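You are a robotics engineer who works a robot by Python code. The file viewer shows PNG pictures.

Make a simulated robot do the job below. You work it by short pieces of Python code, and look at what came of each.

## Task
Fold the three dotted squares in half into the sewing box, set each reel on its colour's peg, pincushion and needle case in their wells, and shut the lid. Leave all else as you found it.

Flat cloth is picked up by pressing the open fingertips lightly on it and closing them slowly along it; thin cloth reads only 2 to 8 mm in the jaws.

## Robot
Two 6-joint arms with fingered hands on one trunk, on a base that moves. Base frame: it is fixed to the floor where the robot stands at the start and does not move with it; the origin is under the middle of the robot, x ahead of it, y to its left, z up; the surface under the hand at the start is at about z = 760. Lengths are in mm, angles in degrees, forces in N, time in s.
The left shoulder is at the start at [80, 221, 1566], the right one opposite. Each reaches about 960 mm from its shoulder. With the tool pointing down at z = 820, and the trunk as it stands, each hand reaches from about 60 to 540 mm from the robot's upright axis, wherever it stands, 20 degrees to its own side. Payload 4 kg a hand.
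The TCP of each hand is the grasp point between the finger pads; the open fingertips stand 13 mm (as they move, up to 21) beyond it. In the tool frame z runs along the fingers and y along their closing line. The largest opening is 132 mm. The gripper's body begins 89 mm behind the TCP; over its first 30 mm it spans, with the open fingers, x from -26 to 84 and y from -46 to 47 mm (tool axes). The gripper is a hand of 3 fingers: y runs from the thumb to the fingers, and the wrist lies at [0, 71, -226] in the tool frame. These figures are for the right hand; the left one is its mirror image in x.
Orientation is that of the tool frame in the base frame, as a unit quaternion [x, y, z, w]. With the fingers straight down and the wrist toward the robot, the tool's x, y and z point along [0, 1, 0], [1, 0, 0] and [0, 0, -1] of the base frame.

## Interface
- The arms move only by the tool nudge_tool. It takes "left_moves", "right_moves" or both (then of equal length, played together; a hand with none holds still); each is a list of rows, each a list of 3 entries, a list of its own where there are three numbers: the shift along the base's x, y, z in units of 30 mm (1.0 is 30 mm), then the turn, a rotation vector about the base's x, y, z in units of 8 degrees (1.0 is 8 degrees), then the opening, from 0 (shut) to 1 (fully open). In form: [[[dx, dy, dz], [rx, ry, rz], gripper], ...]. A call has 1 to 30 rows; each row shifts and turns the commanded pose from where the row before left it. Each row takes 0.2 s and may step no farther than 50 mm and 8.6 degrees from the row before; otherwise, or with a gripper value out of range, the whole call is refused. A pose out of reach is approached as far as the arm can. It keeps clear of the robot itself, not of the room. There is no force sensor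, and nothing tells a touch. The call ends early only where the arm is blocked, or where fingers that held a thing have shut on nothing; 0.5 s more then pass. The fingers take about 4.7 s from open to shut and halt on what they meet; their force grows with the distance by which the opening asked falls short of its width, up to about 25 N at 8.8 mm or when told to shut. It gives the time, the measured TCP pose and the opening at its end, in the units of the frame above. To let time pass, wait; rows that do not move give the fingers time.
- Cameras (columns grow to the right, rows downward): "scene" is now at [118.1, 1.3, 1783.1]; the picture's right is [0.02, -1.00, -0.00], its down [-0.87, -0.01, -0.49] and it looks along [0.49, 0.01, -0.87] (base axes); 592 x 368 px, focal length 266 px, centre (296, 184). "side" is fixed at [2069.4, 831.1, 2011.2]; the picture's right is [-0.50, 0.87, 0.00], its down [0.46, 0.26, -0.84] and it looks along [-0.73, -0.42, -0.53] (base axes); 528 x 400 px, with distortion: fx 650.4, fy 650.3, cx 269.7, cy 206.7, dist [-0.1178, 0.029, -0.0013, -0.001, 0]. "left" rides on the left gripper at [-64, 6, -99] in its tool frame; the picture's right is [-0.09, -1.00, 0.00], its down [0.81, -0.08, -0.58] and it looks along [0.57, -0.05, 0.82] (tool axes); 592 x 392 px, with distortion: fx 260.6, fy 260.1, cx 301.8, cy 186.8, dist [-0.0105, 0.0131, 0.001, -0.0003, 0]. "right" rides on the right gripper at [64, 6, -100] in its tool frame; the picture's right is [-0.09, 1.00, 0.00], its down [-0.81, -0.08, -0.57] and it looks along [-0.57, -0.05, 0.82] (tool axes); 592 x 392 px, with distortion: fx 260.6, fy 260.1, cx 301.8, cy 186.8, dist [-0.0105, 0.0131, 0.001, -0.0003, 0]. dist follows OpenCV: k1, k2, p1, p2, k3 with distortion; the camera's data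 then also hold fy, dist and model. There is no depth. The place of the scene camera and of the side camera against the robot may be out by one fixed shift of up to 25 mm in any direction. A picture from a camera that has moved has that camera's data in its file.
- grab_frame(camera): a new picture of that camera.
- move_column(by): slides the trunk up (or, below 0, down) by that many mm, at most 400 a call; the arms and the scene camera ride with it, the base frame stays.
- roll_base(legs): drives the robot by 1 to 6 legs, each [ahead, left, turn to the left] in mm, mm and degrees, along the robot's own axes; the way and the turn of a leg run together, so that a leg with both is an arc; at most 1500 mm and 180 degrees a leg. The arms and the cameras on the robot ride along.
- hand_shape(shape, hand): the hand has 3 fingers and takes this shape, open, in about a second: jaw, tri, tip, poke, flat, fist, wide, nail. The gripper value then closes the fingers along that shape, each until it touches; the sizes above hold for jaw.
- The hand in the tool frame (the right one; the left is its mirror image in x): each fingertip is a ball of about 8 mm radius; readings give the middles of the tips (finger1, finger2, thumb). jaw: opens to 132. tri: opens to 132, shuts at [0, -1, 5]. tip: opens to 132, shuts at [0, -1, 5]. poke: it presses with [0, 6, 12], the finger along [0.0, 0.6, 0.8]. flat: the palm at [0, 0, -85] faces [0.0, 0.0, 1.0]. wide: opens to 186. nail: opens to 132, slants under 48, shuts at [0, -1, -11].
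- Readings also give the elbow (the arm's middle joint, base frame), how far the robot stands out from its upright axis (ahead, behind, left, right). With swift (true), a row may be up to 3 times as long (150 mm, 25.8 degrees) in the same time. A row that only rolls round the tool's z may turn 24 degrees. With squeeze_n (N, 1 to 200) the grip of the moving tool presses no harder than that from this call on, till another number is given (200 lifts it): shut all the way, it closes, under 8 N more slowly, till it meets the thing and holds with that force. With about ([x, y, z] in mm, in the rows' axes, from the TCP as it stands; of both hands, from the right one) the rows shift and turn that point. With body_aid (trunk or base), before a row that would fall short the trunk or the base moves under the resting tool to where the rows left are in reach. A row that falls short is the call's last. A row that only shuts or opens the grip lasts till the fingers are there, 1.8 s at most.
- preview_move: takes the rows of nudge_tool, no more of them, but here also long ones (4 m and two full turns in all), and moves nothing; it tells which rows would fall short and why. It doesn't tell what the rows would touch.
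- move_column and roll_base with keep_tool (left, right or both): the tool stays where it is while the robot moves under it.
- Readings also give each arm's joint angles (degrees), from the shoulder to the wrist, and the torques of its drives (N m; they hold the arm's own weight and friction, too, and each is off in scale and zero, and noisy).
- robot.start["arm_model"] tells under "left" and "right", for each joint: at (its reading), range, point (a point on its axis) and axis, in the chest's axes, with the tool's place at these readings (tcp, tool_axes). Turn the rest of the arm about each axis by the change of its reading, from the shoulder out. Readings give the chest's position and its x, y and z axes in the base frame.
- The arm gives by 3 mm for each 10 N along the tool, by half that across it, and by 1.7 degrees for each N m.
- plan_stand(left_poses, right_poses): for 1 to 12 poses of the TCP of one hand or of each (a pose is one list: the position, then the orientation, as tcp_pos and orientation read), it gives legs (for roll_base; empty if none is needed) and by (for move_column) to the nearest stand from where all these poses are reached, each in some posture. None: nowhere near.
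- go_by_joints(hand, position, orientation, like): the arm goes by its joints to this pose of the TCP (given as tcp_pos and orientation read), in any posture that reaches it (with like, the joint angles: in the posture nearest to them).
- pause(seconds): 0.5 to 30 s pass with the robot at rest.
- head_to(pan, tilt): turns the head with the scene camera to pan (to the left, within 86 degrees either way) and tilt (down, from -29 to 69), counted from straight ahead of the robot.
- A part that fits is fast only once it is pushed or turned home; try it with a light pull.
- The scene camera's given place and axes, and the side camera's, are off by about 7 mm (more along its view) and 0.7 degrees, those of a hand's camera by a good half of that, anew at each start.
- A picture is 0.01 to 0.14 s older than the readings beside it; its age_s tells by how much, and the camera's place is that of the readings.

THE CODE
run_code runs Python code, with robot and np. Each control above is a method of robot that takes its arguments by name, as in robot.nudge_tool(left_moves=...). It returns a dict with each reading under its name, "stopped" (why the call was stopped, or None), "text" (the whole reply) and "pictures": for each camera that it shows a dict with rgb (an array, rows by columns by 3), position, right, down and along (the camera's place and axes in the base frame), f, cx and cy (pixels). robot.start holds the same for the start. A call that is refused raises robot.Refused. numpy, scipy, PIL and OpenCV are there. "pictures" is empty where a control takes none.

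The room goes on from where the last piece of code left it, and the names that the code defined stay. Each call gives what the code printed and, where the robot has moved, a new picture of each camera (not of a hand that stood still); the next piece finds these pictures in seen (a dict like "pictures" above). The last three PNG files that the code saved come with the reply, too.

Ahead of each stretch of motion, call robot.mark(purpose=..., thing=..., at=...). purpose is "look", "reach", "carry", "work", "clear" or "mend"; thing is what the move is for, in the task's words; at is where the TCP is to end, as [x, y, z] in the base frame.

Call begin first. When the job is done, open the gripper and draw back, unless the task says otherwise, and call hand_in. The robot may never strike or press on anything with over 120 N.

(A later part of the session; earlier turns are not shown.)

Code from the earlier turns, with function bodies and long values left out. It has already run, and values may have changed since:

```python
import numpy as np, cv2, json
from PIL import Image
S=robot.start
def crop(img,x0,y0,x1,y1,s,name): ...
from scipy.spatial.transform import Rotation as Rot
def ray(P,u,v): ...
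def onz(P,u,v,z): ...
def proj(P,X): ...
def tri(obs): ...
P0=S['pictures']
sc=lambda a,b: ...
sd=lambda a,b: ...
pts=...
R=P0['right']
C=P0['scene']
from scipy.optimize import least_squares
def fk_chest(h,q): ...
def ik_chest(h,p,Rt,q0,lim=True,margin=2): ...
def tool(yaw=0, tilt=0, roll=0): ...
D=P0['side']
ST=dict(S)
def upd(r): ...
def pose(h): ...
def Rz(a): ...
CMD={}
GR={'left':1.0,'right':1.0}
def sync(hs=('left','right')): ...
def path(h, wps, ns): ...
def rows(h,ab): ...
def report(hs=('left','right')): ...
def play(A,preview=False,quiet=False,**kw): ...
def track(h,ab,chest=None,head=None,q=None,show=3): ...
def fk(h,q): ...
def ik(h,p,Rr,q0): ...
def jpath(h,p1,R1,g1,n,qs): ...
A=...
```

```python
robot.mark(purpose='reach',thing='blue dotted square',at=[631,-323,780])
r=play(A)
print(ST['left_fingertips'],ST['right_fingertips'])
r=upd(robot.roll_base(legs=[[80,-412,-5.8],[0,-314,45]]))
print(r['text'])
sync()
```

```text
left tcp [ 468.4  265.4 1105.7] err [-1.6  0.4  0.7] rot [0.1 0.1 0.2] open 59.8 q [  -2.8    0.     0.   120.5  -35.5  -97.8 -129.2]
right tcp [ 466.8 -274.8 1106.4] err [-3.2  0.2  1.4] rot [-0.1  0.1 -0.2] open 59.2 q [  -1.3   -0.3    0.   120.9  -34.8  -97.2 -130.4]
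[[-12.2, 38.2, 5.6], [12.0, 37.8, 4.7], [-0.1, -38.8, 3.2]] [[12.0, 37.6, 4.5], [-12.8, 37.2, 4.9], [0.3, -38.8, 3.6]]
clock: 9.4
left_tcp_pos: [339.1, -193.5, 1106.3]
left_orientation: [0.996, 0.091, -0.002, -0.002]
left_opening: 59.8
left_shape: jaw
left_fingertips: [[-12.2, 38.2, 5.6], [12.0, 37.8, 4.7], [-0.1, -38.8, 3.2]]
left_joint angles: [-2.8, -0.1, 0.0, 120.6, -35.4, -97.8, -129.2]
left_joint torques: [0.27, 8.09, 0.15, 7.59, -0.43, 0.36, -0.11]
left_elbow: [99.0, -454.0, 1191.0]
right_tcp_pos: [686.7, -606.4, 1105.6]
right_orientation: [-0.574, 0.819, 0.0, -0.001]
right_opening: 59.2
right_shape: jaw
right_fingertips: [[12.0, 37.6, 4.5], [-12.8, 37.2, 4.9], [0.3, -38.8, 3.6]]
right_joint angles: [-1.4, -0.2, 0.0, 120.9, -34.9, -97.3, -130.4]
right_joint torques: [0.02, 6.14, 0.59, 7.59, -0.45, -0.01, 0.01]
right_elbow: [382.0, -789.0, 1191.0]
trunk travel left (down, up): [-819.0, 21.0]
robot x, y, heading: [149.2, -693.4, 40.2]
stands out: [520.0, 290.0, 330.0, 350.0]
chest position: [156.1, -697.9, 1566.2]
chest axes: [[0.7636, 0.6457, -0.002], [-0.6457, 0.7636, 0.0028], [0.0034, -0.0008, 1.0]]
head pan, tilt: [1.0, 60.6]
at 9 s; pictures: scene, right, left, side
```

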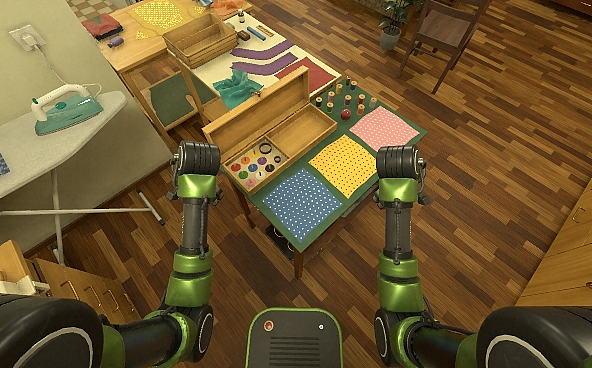

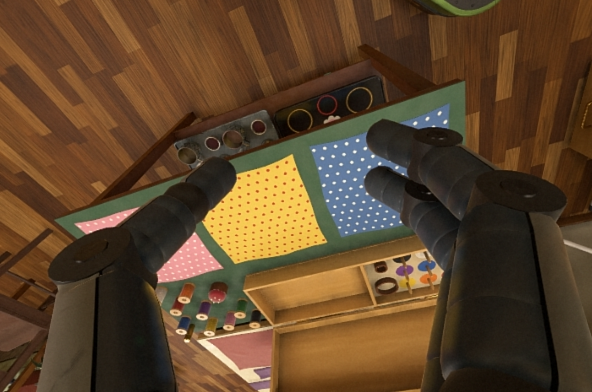

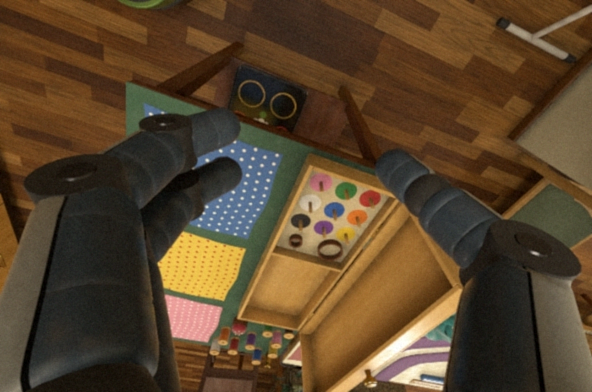

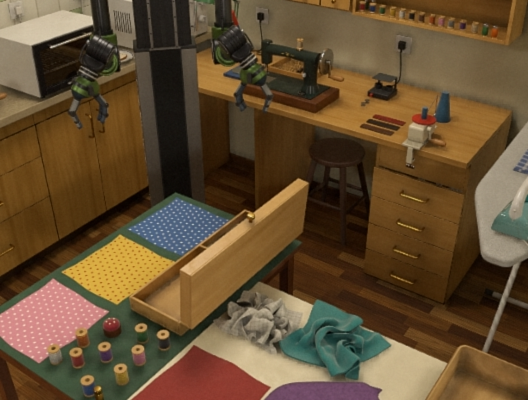

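```python
P1=dict(seen)
crop(P1['right']['rgb'],40,40,500,360,3,'a.png')
crop(P1['left']['rgb'],110,60,470,392,3,'b.png')
crop(P1['scene']['rgb'],190,50,440,270,5,'c.png')
```

```text
at 9 s; pictures: a.png, b.png, c.png
```

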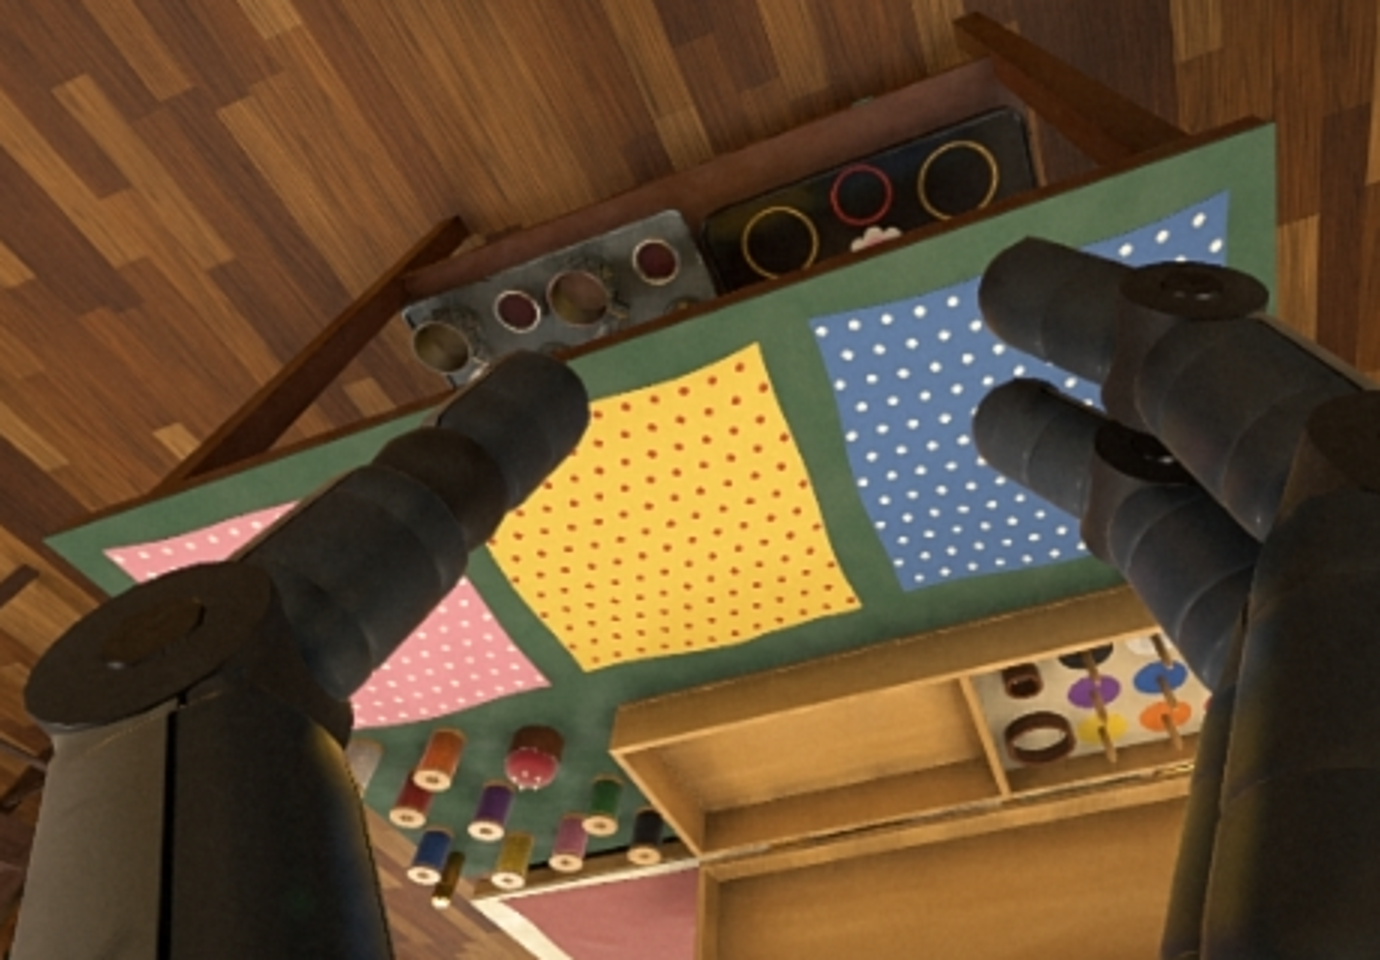

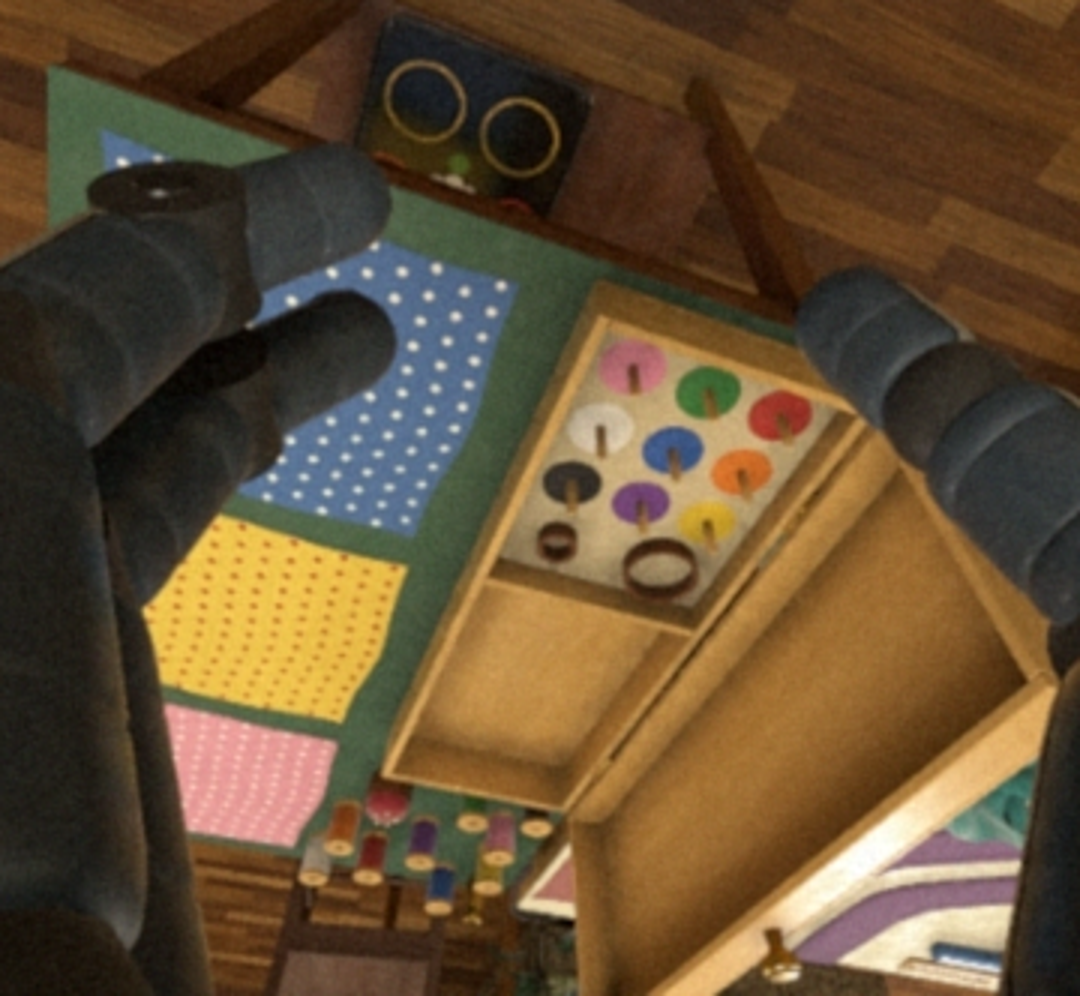

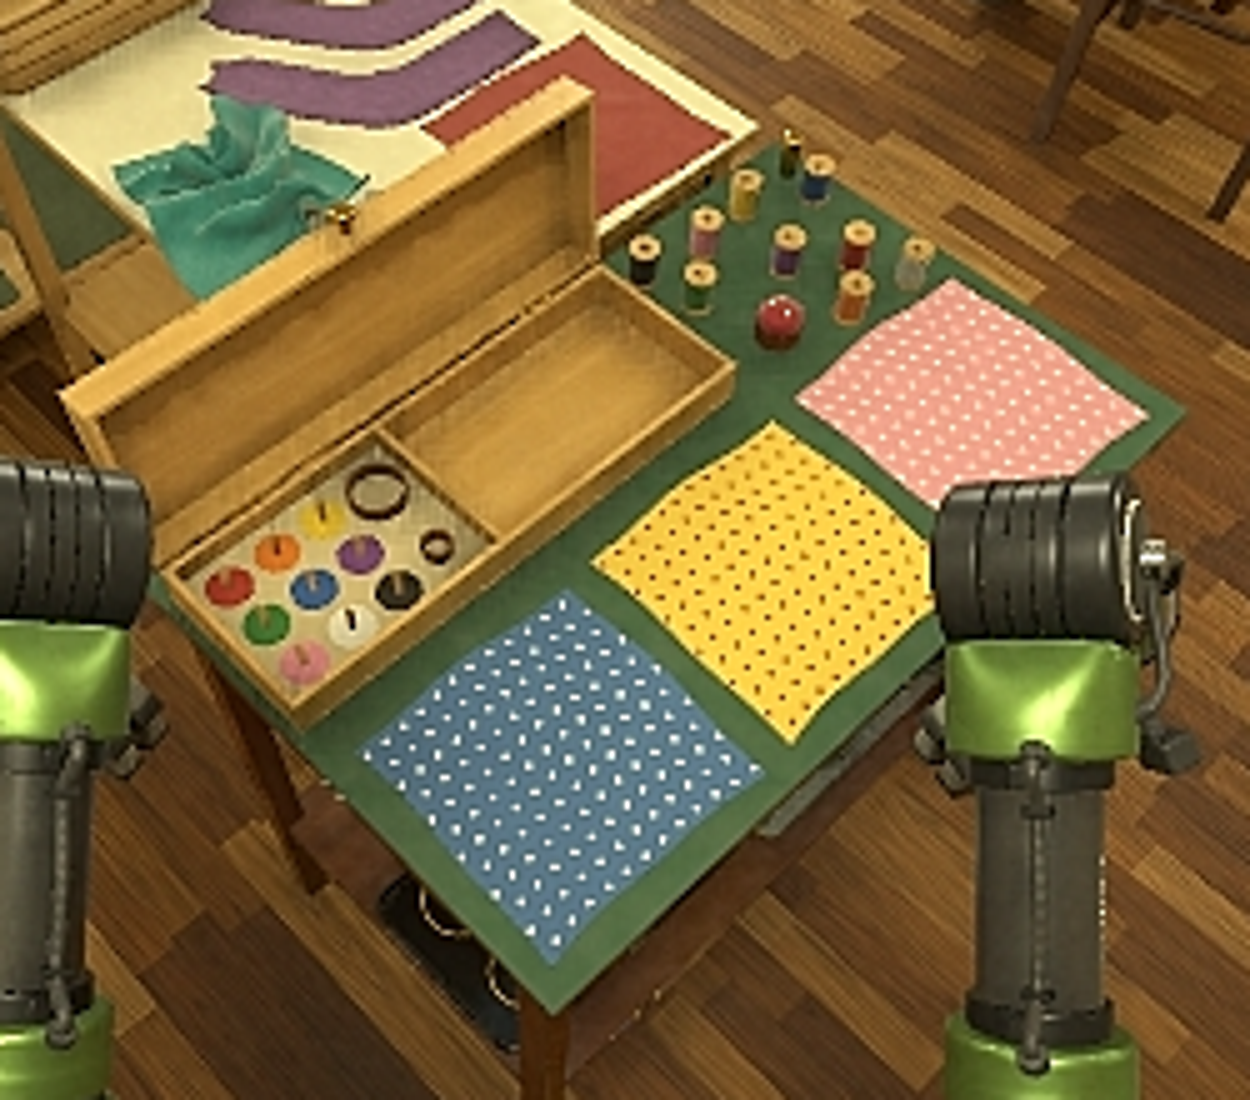

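```python
def mk(P,x0,y0,s): return lambda a,b:(P,x0+(a+.5)/s-.5,y0+(b+.5)/s-.5)
r0=mk(P0['right'],150,0,3); r1=mk(P1['right'],40,40,3); l1=mk(P1['left'],110,60,3); s1=mk(P1['scene'],190,50,5)
OB={
'tabNL':[r0(186,662),r1(1274,123),l1(48,66),s1(553,1015),sc(941,1060),sd(703,91)],
'blueNL':[r0(221,628),r1(1228,190),l1(101,128),s1(552,967),sc(899,1019),sd(708,109)],
'blueFL':[r0(125,108),l1(518,283),s1(358,753),sc(526,967)],
'blueFR':[r0(788,121),r1(905,592),l1(414,537),s1(567,589),sc(541,665)],
'blueNR':[r0(669,633),r1(808,318),s1(765,772),sd(514,238)],
'yelFL':[r0(888,106),r1(861,606),l1(405,566),s1(592,563),sc(535,625)],
'yelNL':[r0(734,628),r1(757,342),s1(793,745),sd(481,258)],
'yelFR':[r1(587,672),l1(342,722),s1(772,420),sc(547,381),sd(470,538)],
'pinkFL':[r1(550,686),l1(338,741),s1(796,400),sc(541,349),sd(436,567)],
'pinkNR':[r1(103,550),s1(1149,414)],
'tabNR':[r1(44,540),s1(1186,411),sc(852,157)],
'boxNR':[r1(610,750),l1(383,775),s1(736,367),sc(497,343),sd(520,511)],
'boxNL':[l1(598,312),s1(293,712),sc(467,965),sd(983,160)],
}
for k,o in OB.items():
    hand=[x for x in o if x[0]['f']==260.6]
    print(k,*tri(o),'| hand',*(tri(hand) if len(hand)>1 else ()))
```

```text
tabNL [ 459.8 -461.   764.7] [4.7, 4.1, 9.8, 7.5, 11.2, 26.5] | hand [ 458.2 -460.3  755.3] [3.1, 2.9, 3.6]
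blueNL [ 487.1 -435.8  767. ] [5.2, 4.8, 10.9, 7.2, 9.6, 26.1] | hand [ 486.3 -434.2  757. ] [3.8, 3.4, 4.5]
blueFL [ 518.4 -181.4  755.4] [0.5, 2.9, 2.1, 4.9] | hand [ 517.  -181.2  752.6] [0.8, 0.8]
blueFR [ 766.6 -208.3  757.1] [4.2, 3.9, 2.3, 5.7, 1.0] | hand [ 768.6 -207.9  757.3] [2.4, 2.6, 3.8]
blueNR [ 735.4 -464.5  770.7] [9.6, 2.8, 12.9, 15.7] | hand [ 740.1 -461.9  760.6] [1.0, 1.0]
yelFL [ 804.2 -207.7  756.2] [3.9, 4.5, 3.7, 5.7, 0.3] | hand [ 806.4 -208.   756.5] [1.8, 3.2, 4.7]
yelNL [ 771.8 -465.9  771.1] [11.0, 1.0, 12.5, 18.3] | hand [ 776.3 -460.8  761.3] [0.9, 0.9]
yelFR [1044.3 -241.1  766.8] [4.2, 8.7, 7.8, 8.3, 19.7] | hand [1052.9 -235.6  757.7] [4.3, 4.3]
pinkFL [1081.7 -241.1  766.4] [6.1, 9.0, 7.0, 10.6, 19.9] | hand [1091.2 -235.6  758. ] [5.8, 5.8]
pinkNR [1277.8 -517.2  778.9] [5.6, 5.6] | hand
tabNR [1326.3 -538.6  761.5] [8.1, 5.8, 2.6] | hand
boxNR [1041.5 -191.8  812.8] [5.2, 7.6, 8.9, 7.2, 17.5] | hand [1051.6 -185.2  805. ] [3.6, 3.6]
boxNL [ 494.  -142.7  822.3] [9.4, 4.2, 11.4, 17.0] | hand
at 9 s; pictures: none, as the robot has not moved
```

```python
TH=-5.7; O=np.array([459,-460,0.]); RT=Rz(TH)   # table frame: u along, w depth
def W(u,w,z): return O+RT@np.array([u,w,z],float)
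def T(p): return (np.array(p)-O)@RT
HEAD=90+TH
def leg_to(x,y,hd,cur=None):
    cur=ST['robot x, y, heading'] if cur is None else cur
    d=Rz(-cur[2])@np.array([x-cur[0],y-cur[1],0]); a=np.radians(hd-cur[2])
    if abs(a)<1e-4: return [d[0],d[1],0.]
    V=np.array([[np.sin(a),-(1-np.cos(a))],[1-np.cos(a),np.sin(a)]])/a
    v=np.linalg.solve(V,d[:2]); return [float(v[0]),float(v[1]),float(np.degrees(a))]
def sim(cur,leg,s):
    a=np.radians(leg[2])*s
    V=np.eye(2) if abs(a)<1e-6 else np.array([[np.sin(a),-(1-np.cos(a))],[1-np.cos(a),np.sin(a)]])/a
    d=Rz(cur[2])[:2,:2]@V@np.array(leg[:2])*s; return [cur[0]+d[0],cur[1]+d[1],cur[2]+np.degrees(a)]
def clear(c):
    pts=[W(10,w,0) for w in range(10,200,10)]+[W(u,10,0) for u in range(10,870,10)]
    q=np.abs((np.array(pts)-[c[0],c[1],0])@Rz(c[2]))[:,:2]-(290-80)
    return (np.linalg.norm(np.maximum(q,0),axis=1)-80).min()
cur=ST['robot x, y, heading']
g=W(158,-325,0); m=W(0,-365,0)
l1_=leg_to(m[0],m[1],HEAD); l2_=leg_to(g[0],g[1],HEAD,[m[0],m[1],HEAD])
print(l1_,l2_,[round(clear(sim(cur,l1_,s))) for s in np.linspace(0,1,11)])
r=upd(robot.roll_base(legs=[l1_,l2_])); print(r['stopped'],ST['robot x, y, heading'],T([*ST['robot x, y, heading'][:2],0]))
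r=upd(robot.move_column(by=-170)); print(r['text']); sync()
```

```text
[12.81482624942282, -310.12002916823695, 44.099999999999994] [np.float64(40.00000000000004), np.float64(-158.0), 0.0] [111, 108, 106, 103, 100, 97, 94, 92, 89, 87, 85]
None [595.0, -805.4, 84.7] [ 169.6 -330.2    0. ]
clock: 15.9
left_tcp_pos: [375.8, -314.5, 936.6]
left_orientation: [0.887, 0.461, -0.001, 0.0]
left_opening: 59.8
left_shape: jaw
left_fingertips: [[-12.2, 38.2, 5.6], [12.0, 37.8, 4.7], [-0.1, -38.8, 3.2]]
left_joint angles: [-2.9, 0.0, 0.0, 120.7, -35.5, -97.9, -129.2]
left_joint torques: [-0.2, 7.91, 0.07, 6.99, -0.48, 0.35, -0.03]
left_elbow: [389.0, -668.0, 1021.0]
right_tcp_pos: [913.4, -366.1, 937.4]
right_orientation: [0.841, -0.541, 0.001, 0.0]
right_opening: 59.2
right_shape: jaw
right_fingertips: [[12.0, 37.6, 4.5], [-12.8, 37.2, 4.9], [0.3, -38.8, 3.6]]
right_joint angles: [-1.3, -0.2, 0.0, 121.0, -34.8, -97.3, -130.5]
right_joint torques: [0.27, 5.9, 1.07, 7.53, -0.31, 0.13, 0.01]
right_elbow: [826.0, -710.0, 1021.0]
trunk travel left (down, up): [-649.0, 191.0]
robot x, y, heading: [595.5, -805.3, 84.7]
stands out: [510.0, 290.0, 330.0, 340.0]
chest position: [596.5, -802.7, 1396.3]
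chest axes: [[0.0932, 0.9957, -0.0016], [-0.9957, 0.0932, 0.0], [0.0002, 0.0016, 1.0]]
head pan, tilt: [1.0, 60.6]
at 16 s; pictures: scene, right, left, side
```

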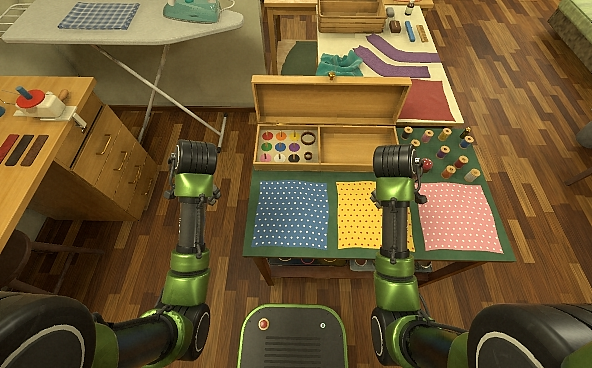

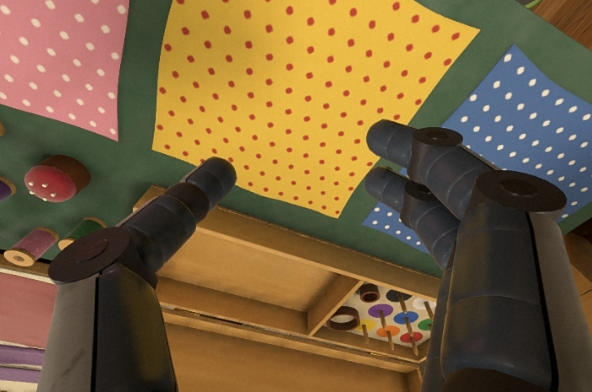

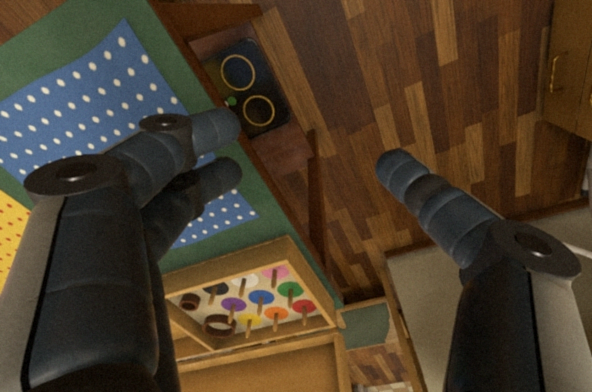

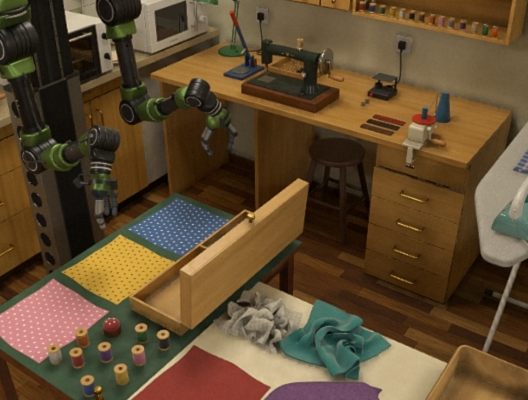

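```python
P2=dict(seen)
crop(P2['right']['rgb'],0,0,592,392,3,'a.png')
crop(P2['left']['rgb'],0,0,380,392,3,'b.png')
crop(P2['scene']['rgb'],235,65,525,275,6,'c.png')
```

```text
at 16 s; pictures: a.png, b.png, c.png
```

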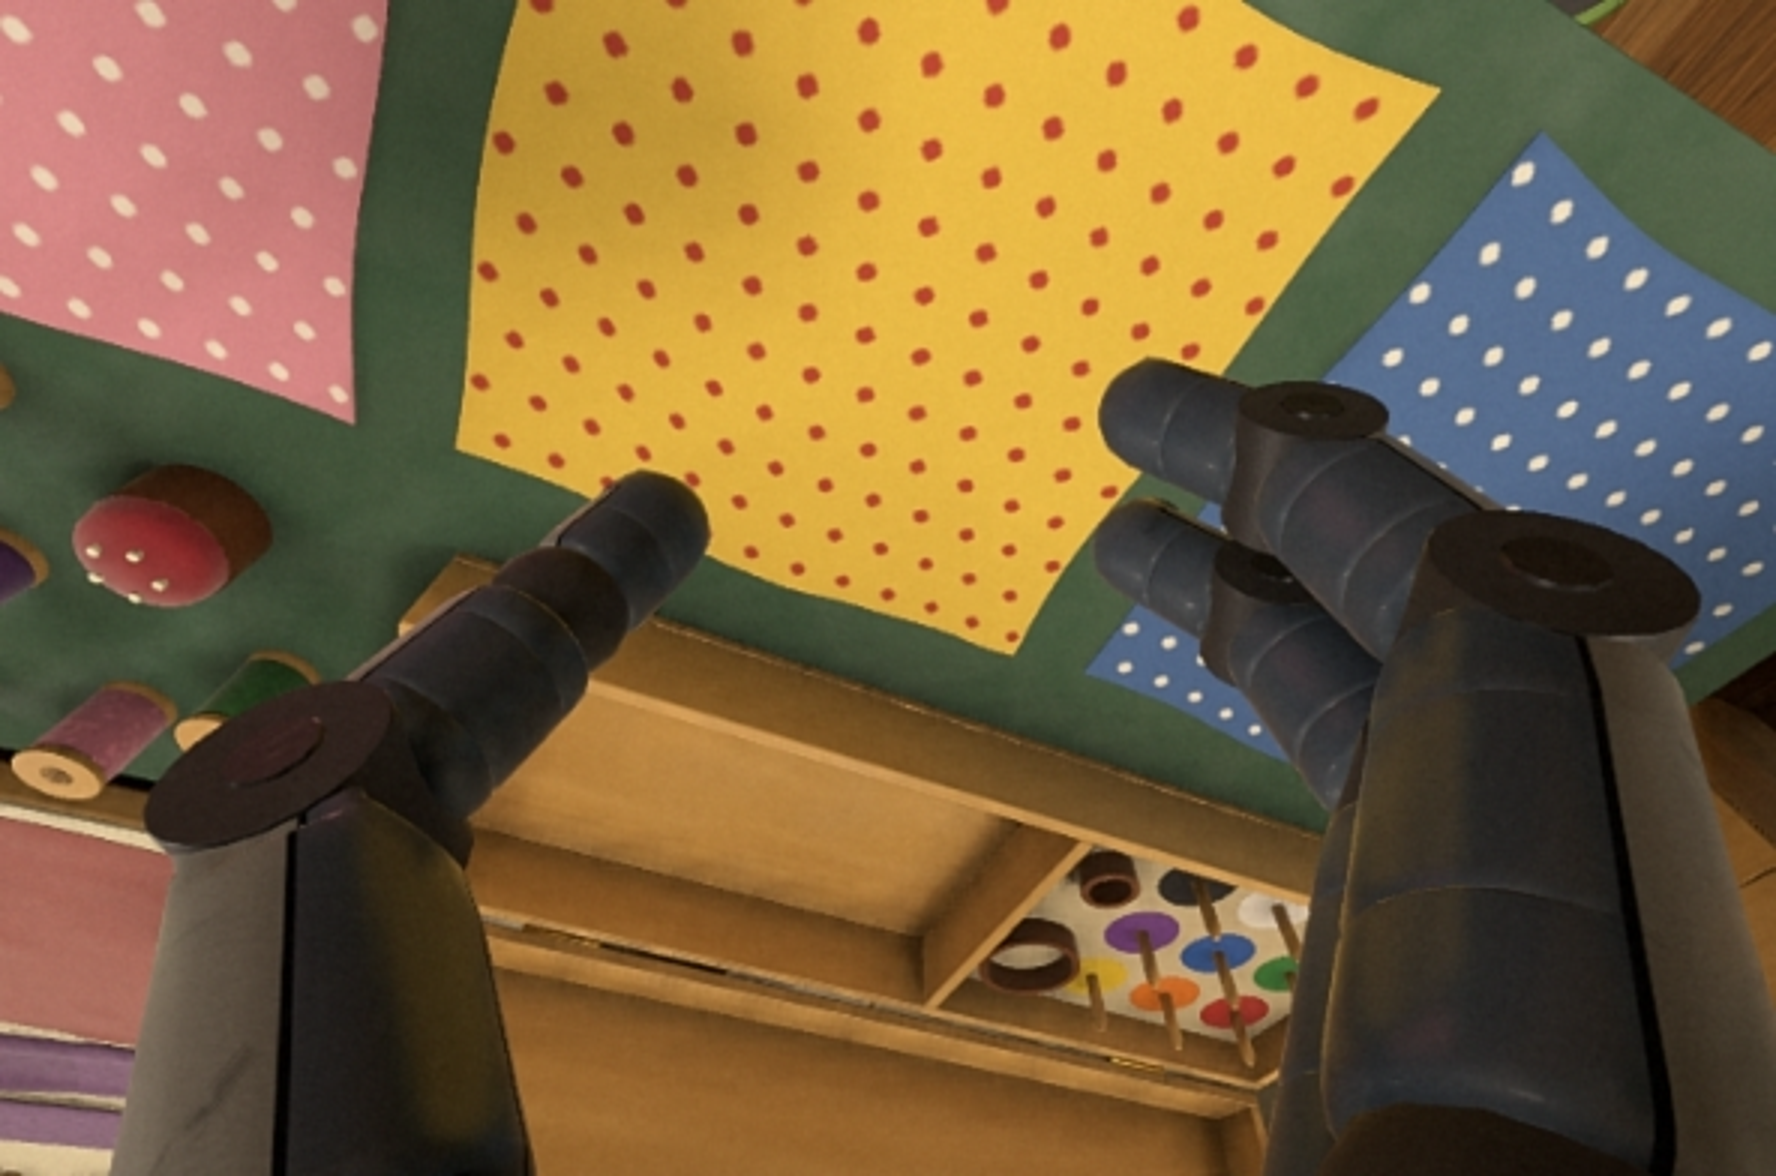

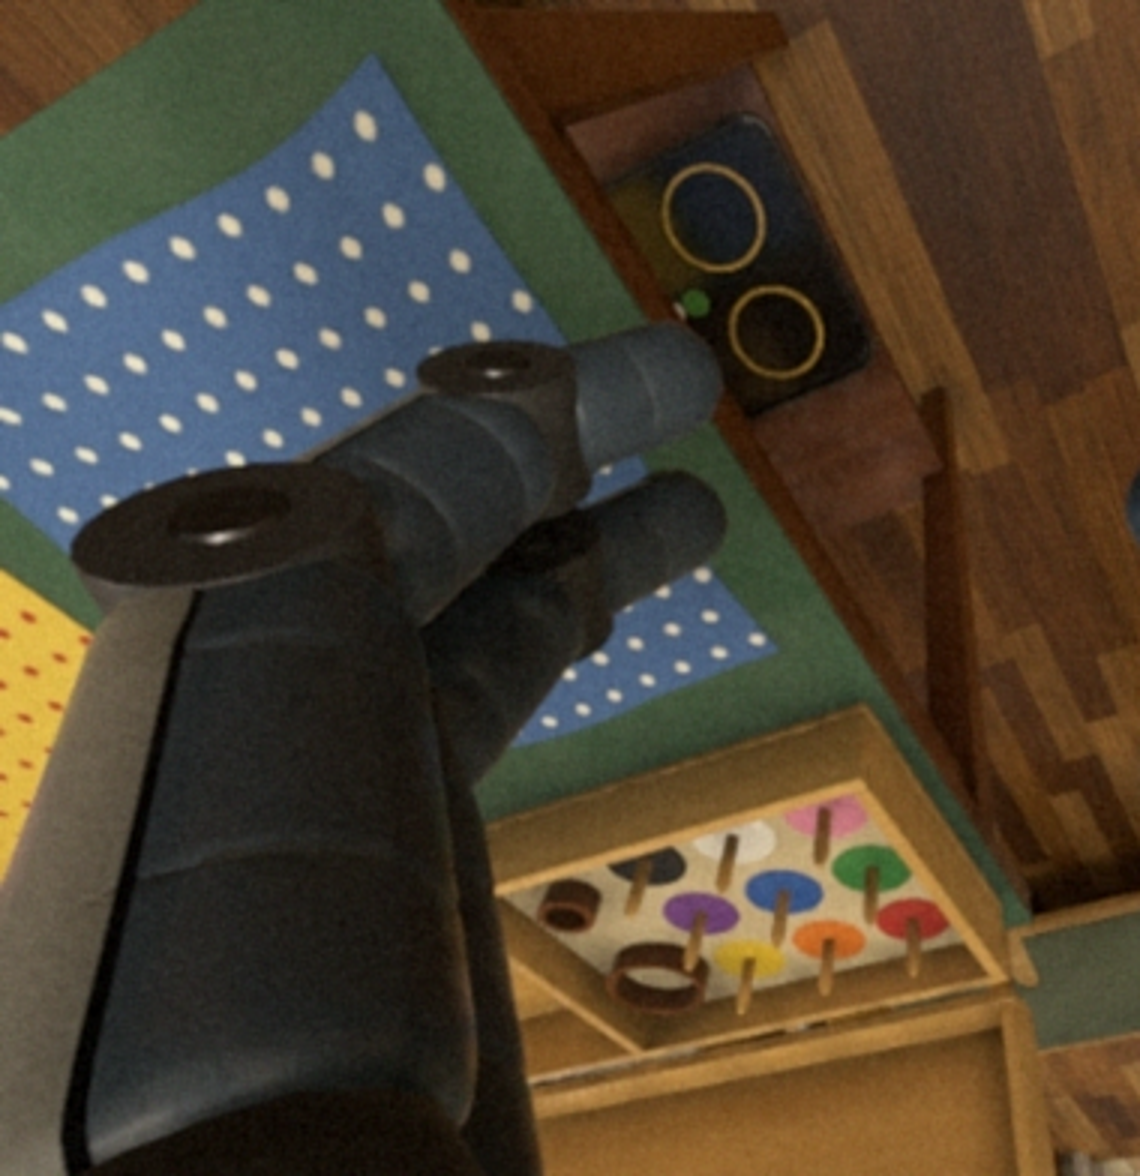

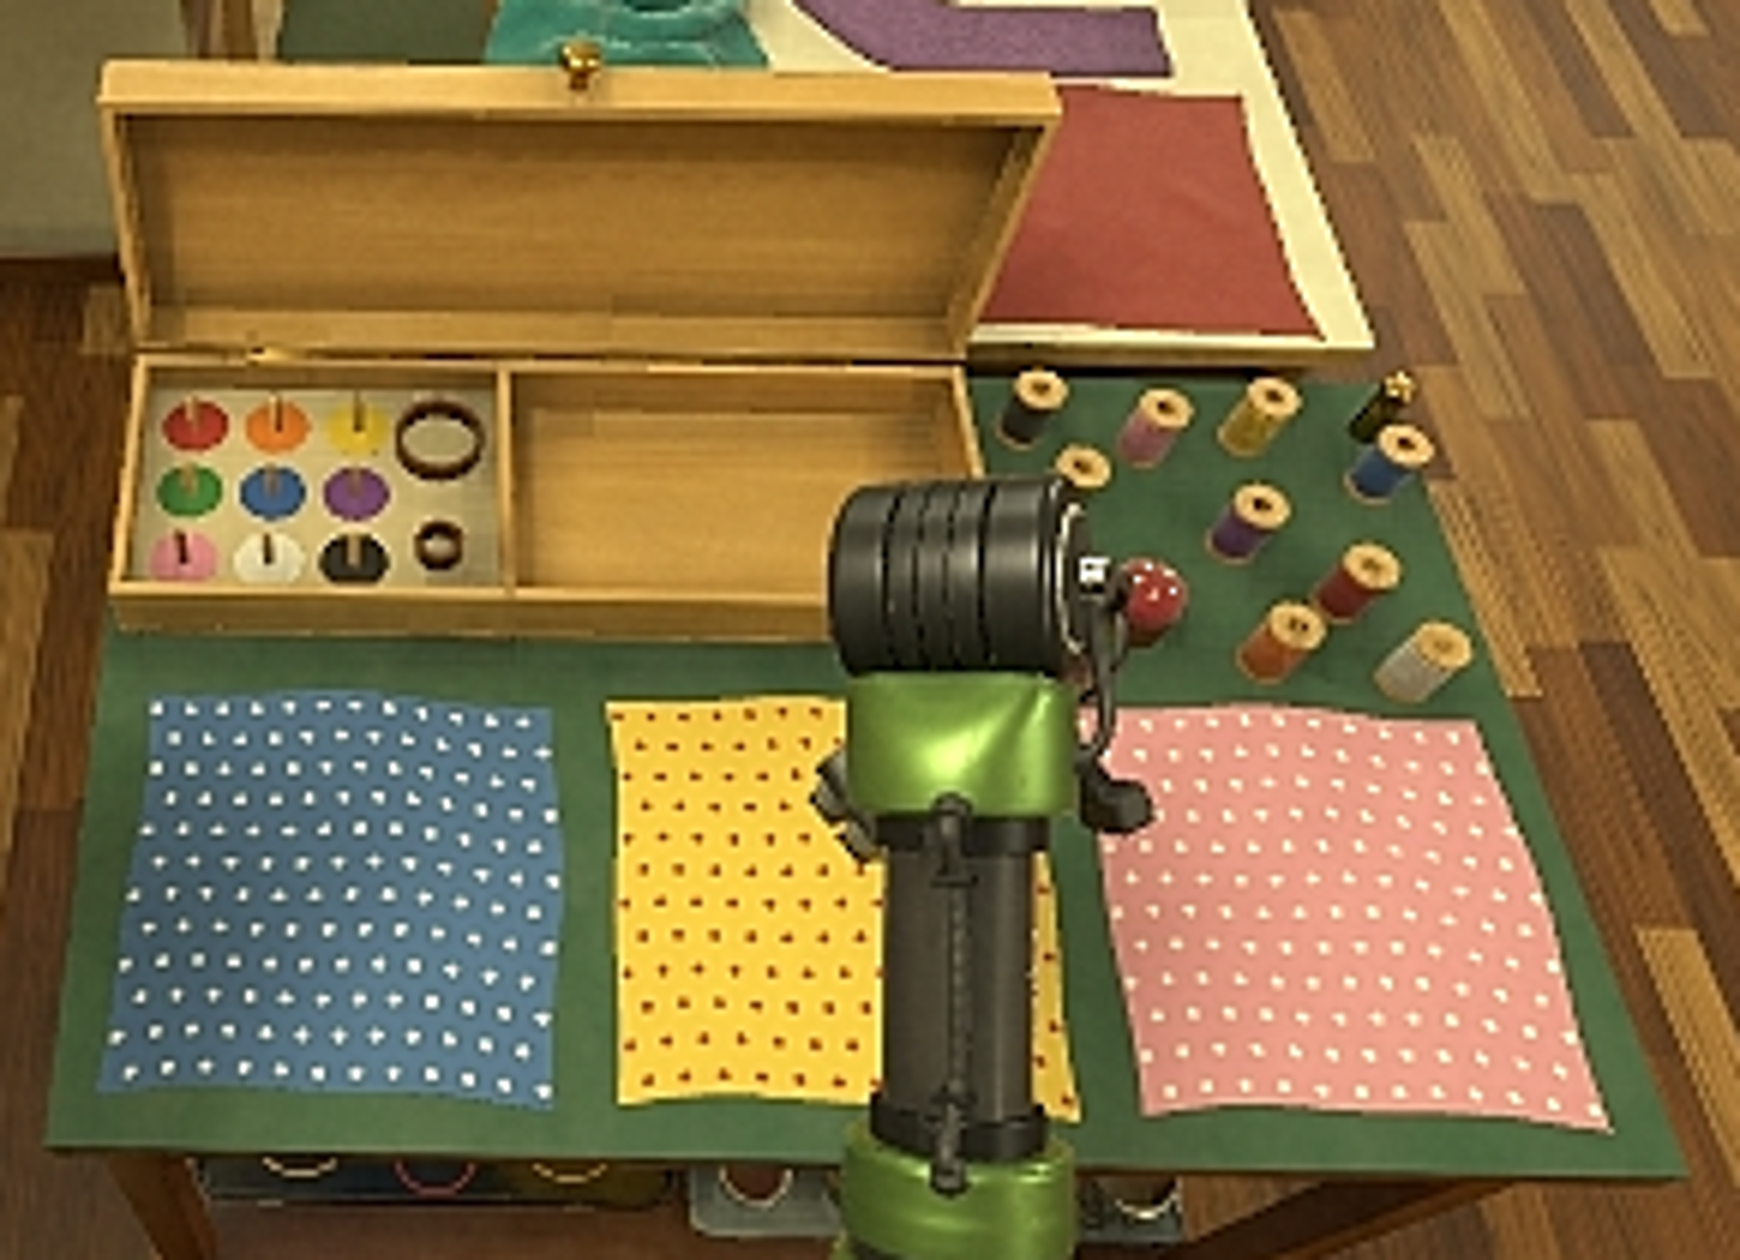

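```python
for i,PP in enumerate([P0,P1,P2]):
    for k in PP: PP[k]['cam']=k; PP[k]['stand']=i
r2=mk(P2['right'],0,0,3); l2=mk(P2['left'],0,0,3); s2=mk(P2['scene'],235,65,6)
def add(k,*o): OB.setdefault(k,[]).extend(o)
add('tabNL',s2(47,1142)); add('tabNR',s2(1688,1173))
add('blueNL',l2(375,53),s2(97,1090)); add('blueFL',l2(778,650),s2(150,696)); add('blueFR',r2(1086,673),s2(551,709)); add('blueNR',r2(1543,129),s2(552,1110))
add('yelFL',r2(1014,656),s2(606,702)); add('yelNL',r2(1442,89),s2(619,1105)); add('yelFR',r2(456,448)); add('pinkFL',r2(355,425)); add('pinkNR',s2(1614,1133))
add('boxNL',l2(862,780),s2(108,593)); add('pinkFR',s2(1474,720),s1(951,278),sc(553,151),sd(156,772))
add('boxNLbot',l2(866,705),l1(597,281)); add('boxNRbot',r2(456,556),r1(617,706))
add('divF',r2(930,1003),l2(640,1052),s2(504,368),r1(1004,797),l1(692,632),s1(379,430))
add('divN',r2(1088,843),s2(508,591),r1(963,676),l1(487,577),s1(495,541))
add('boxFR',s2(962,364),r1(699,860),l1(566,810),s1(603,262))
add('boxFL',l2(1003,980),s2(137,358))
add('d_blue',r2(1218,953),l2(784,891),s2(272,493),l1(672,450),s1(313,589),r1(1160,677),sc(333,840))
add('d_purple',r2(1141,933),l2(701,913),s2(356,494),l1(640,503),s1(361,554),r1(1093,692),sc(339,771))
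add('d_orange',r2(1164,993),l2(829,940),s2(276,427),l1(742,472),s1(277,553),r1(1164,716),sc(256,832))
add('d_red',r2(1233,1012),l2(912,918),s2(195,426),l1(780,416),s1(228,587),sc(246,902))
add('d_green',l2(871,868),s2(189,492),l1(708,392),s1(266,624),sc(326,910))
add('d_yellow',l2(750,959),s2(357,429),l1(707,523),s1(322,519),sc(264,766))
add('d_pink',s2(183,557),l1(633,368),s1(304,664),sc(405,918))
add('d_white',s2(269,559),l1(601,430),s1(351,627),sc(410,847))
add('d_black',s2(354,560),l1(572,483),s1(398,591),sc(414,778))
for k,o in {'blue':[s2(1405,443),s1(818,166),r1(425,876),l1(439,906)],'yellow':[s2(1273,396),s1(746,180),r1(510,880),l1(487,886)],'pink':[s2(1165,407),s1(707,219),r1(567,863),l1(499,857),r2(57,773)],
 'black':[s2(1039,388),s1(644,248),r1(645,856),l1(536,830)],'green':[s2(1083,467),s1(700,274),r1(600,826),l1(472,823)],'purple':[s2(1262,503),s1(789,237),r1(486,831),l1(420,862)],
 'red':[s2(1372,565),s1(858,233),r1(406,819),l1(369,877)],'white':[s2(1443,644),s1(918,249),l1(314,878)],'orange':[s2(1298,625),s1(856,284),r1(432,778),l1(340,849)],
 'needle':[s2(1400,384),s1(791,139),r1(441,899)],'knob':[s2(580,62),s1(340,217),l1(783,965)]}.items():
    add('t_'+k,*o,sc(*pts[k][0]),sd(*pts[k][1]))
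CAMS=['scene','side','left','right']
CAL={c:np.zeros(6) for c in CAMS}
def cal(P,x=None,c=None):
    c=P.get('cam') if c is None else c
    x=CAL[c] if x is None else x
    M=np.array([P['right'],P['down'],P['along']],float).T
    M2=M@Rot.from_rotvec(np.radians(x[:3])).as_matrix()
    Q=dict(P); Q['right'],Q['down'],Q['along']=M2.T; Q['position']=np.array(P['position'])+M@x[3:6]; return Q
def fproj(P,X):
    X=np.atleast_2d(X)-P['position']; z=X@P['along']; x=X@P['right']/z; y=X@P['down']/z
    if 'dist' in P:
        k1,k2,p1,p2,k3=P['dist']; r2_=x*x+y*y; a=1+k1*r2_+k2*r2_**2
        x,y=x*a+2*p1*x*y+p2*(r2_+2*x*x),y*a+p1*(r2_+2*y*y)+2*p2*x*y
    return np.stack([P['f']*x+P['cx'],P.get('fy',P['f'])*y+P['cy']],1)
def ba(OB,verbose=True):
    keys=[k for k in OB if len(OB[k])>1]; X0=np.array([tri([(cal(P),u,v) for P,u,v in OB[k]])[0] for k in keys])
    views={}
    for i,k in enumerate(keys):
        for P,u,v in OB[k]: views.setdefault(id(P),[P,[],[]]); views[id(P)][1].append(i); views[id(P)][2].append((u,v))
    V=list(views.values()); n=len(keys); nv=len(V)
    def f(x,det=False):
        X=x[24+6*nv:].reshape(-1,3); res=[]
        for j,(P,ii,uv) in enumerate(V):
            ci=CAMS.index(P['cam']); e=x[24+6*j:30+6*j]
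            Q=cal(P,x[6*ci:6*ci+6]+e); d=(fproj(Q,X[ii])-np.array(uv))
            if det: print(P['cam'],P['stand'],len(ii),'rms',np.round(np.sqrt((d**2).mean()),2),np.round(e,2),[(keys[ii[a]]) for a in np.where(np.abs(d).max(1)>1.2)[0]])
            res.append(d.ravel()/0.4); res.append(e/np.array([.08]*3+[.7]*3))
        for ci,c in enumerate(CAMS):
            s=np.array([.5]*3+[15]*3) if ci<2 else np.array([.3]*3+[2.5]*3)
            res.append(x[6*ci:6*ci+6]/s)
        return np.concatenate(res)
    x0=np.r_[np.concatenate([CAL[c] for c in CAMS]),np.zeros(6*nv),X0.ravel()]
    r=least_squares(f,x0,loss='soft_l1',f_scale=2,x_scale='jac')
    for ci,c in enumerate(CAMS): CAL[c]=r.x[6*ci:6*ci+6]
    if verbose: f(r.x,True); print({c:np.round(CAL[c],2).tolist() for c in CAMS})
    return dict(zip(keys,r.x[24+6*nv:].reshape(-1,3)))
LM=ba(OB)
for k in LM: print(k,T(LM[k]))
```

```text
right 0 7 rms 0.24 [ 0.  -0.1  0.1 -0.4  0.2  0.7] []
right 1 27 rms 0.3 [ 0.   0.1 -0.   0.3 -0.  -0.2] []
left 1 32 rms 0.28 [-0.  -0.  -0.  -0.5  0.3  0.4] []
scene 1 37 rms 0.26 [ 0.1 -0.   0.  -0.1 -0.2  0.1] []
scene 0 31 rms 0.23 [-0.1 -0.2  0.  -0.8  0.3 -0.3] []
side 0 20 rms 0.3 [-0.  0. -0.  0.  0. -0.] []
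scene 2 35 rms 0.25 [ 0.   0.2 -0.   1.1 -0.1  0.2] []
left 2 12 rms 0.2 [-0.   0.  -0.   0.2 -0.  -0.2] []
right 2 14 rms 0.25 [-0.   0.  -0.   0.2  0.  -0.3] []
{'scene': [0.06, -0.21, -0.04, 12.3, -4.74, -10.08], 'side': [-0.25, 0.38, -0.16, 3.42, 6.54, -4.69], 'left': [-0.26, 0.04, -0.45, -4.96, 5.64, 3.39], 'right': [0.05, -0.17, 0.02, 2.17, 2.36, 1.68]}
tabNL [  4.6   1.6 763.9]
blueNL [ 29.4  29.7 765.6]
blueFL [ 35.6 280.7 764.9]
blueFR [283.  278.2 765.2]
blueNR [278.1  26.5 764.4]
yelFL [319.1 282.9 765. ]
yelNL [314.3  31.1 764.5]
yelFR [568.3 281.1 764.4]
pinkFL [604.3 285.7 765.5]
pinkNR [853.   31.3 759.7]
tabNR [881.5   7.7 762.7]
boxNR [560.7 331.  811.1]
boxNL [ 10.8 324.5 814.7]
pinkFR [854.4 283.5 763.7]
boxNLbot [ 11.9 325.4 769.8]
boxNRbot [560.9 330.3 768.5]
divF [255.4 508.4 812.3]
divN [255.  336.3 811.4]
boxFR [559.9 519.7 813.1]
boxFL [ 12.  509.2 816.4]
d_blue [105.8 420.5 789.6]
d_purple [160.2 421.1 789.7]
d_orange [105.9 475.3 789.4]
d_red [ 51.8 474.9 789.4]
d_green [ 52.1 420.2 789.8]
d_yellow [159.2 475.1 790.3]
d_pink [ 51.3 366.  792.4]
d_white [105.5 366.6 792.5]
d_black [159.7 367.2 791.1]
t_blue [840.1 465.8 807.4]
t_yellow [764.5 503.1 807.2]
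t_pink [692.3 492.  807. ]
t_black [612.3 506.4 808.3]
t_green [627.8 441.3 807.8]
t_purple [735.6 414.6 807.1]
t_red [793.3 369.9 806.9]
t_white [818.9 312.2 806.8]
t_orange [734.6 323.7 806.8]
t_needle [847.9 511.  810. ]
t_knob [ 282.3  553.6 1022.1]
at 16 s; pictures: none, as the robot has not moved
```

```python
def sphere_outline(P,c,r,n=60):
    d=c-P['position']; L=np.linalg.norm(d); d=d/L; a=np.cross(d,[0.3,0.2,1]); a/=np.linalg.norm(a); b=np.cross(d,a)
    rr=r*np.sqrt(1-(r/L)**2); cc=c-d*r*r/L; t=np.linspace(0,2*np.pi,n)
    return fproj(P,cc+rr*(np.outer(np.cos(t),a)+np.outer(np.sin(t),b)))
def show(P,box,s,name=None,polys=(),pts=(),gain=1.0):
    x0,y0,x1,y1=box
    im=np.clip(P['rgb'][y0:y1,x0:x1].astype(float)*gain,0,255).astype(np.uint8)
    im=cv2.resize(im,None,fx=s,fy=s,interpolation=cv2.INTER_CUBIC)
    for pl,col in polys:
        q=((np.array(pl)-[x0,y0]+.5)*s-.5)*16
        cv2.polylines(im,[np.round(q).astype(np.int32)],False,col,1,cv2.LINE_AA,4)
    for p,col in pts:
        q=((np.array(p)-[x0,y0]+.5)*s-.5); cv2.drawMarker(im,(int(round(q[0])),int(round(q[1]))),col,cv2.MARKER_CROSS,9,1)
    if name: Image.fromarray(im).save(name)
    return im
def tips(h,st): 
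    p=np.array(st[h+'_tcp_pos']);Rr=Rot.from_quat(st[h+'_orientation']).as_matrix(); return p+np.array(st[h+'_fingertips'])@Rr.T
ST2=dict(ST)
for h,nm in (('right','a.png'),('left','b.png')):
    ims=[]
    for PP,st in ((P0,S),(P2,ST2)):
        P=PP[h]; pl=[]
        for c in tips(h,st): pl+= [(sphere_outline(P,c,8),(255,0,0)),(sphere_outline(cal(P),c,8),(0,255,255))]
        ims.append(show(P,(90,85,520,225),4,polys=pl,gain=1.8))
    Image.fromarray(np.vstack(ims)).save(nm)
```

```text
at 16 s; pictures: a.png, b.png
```

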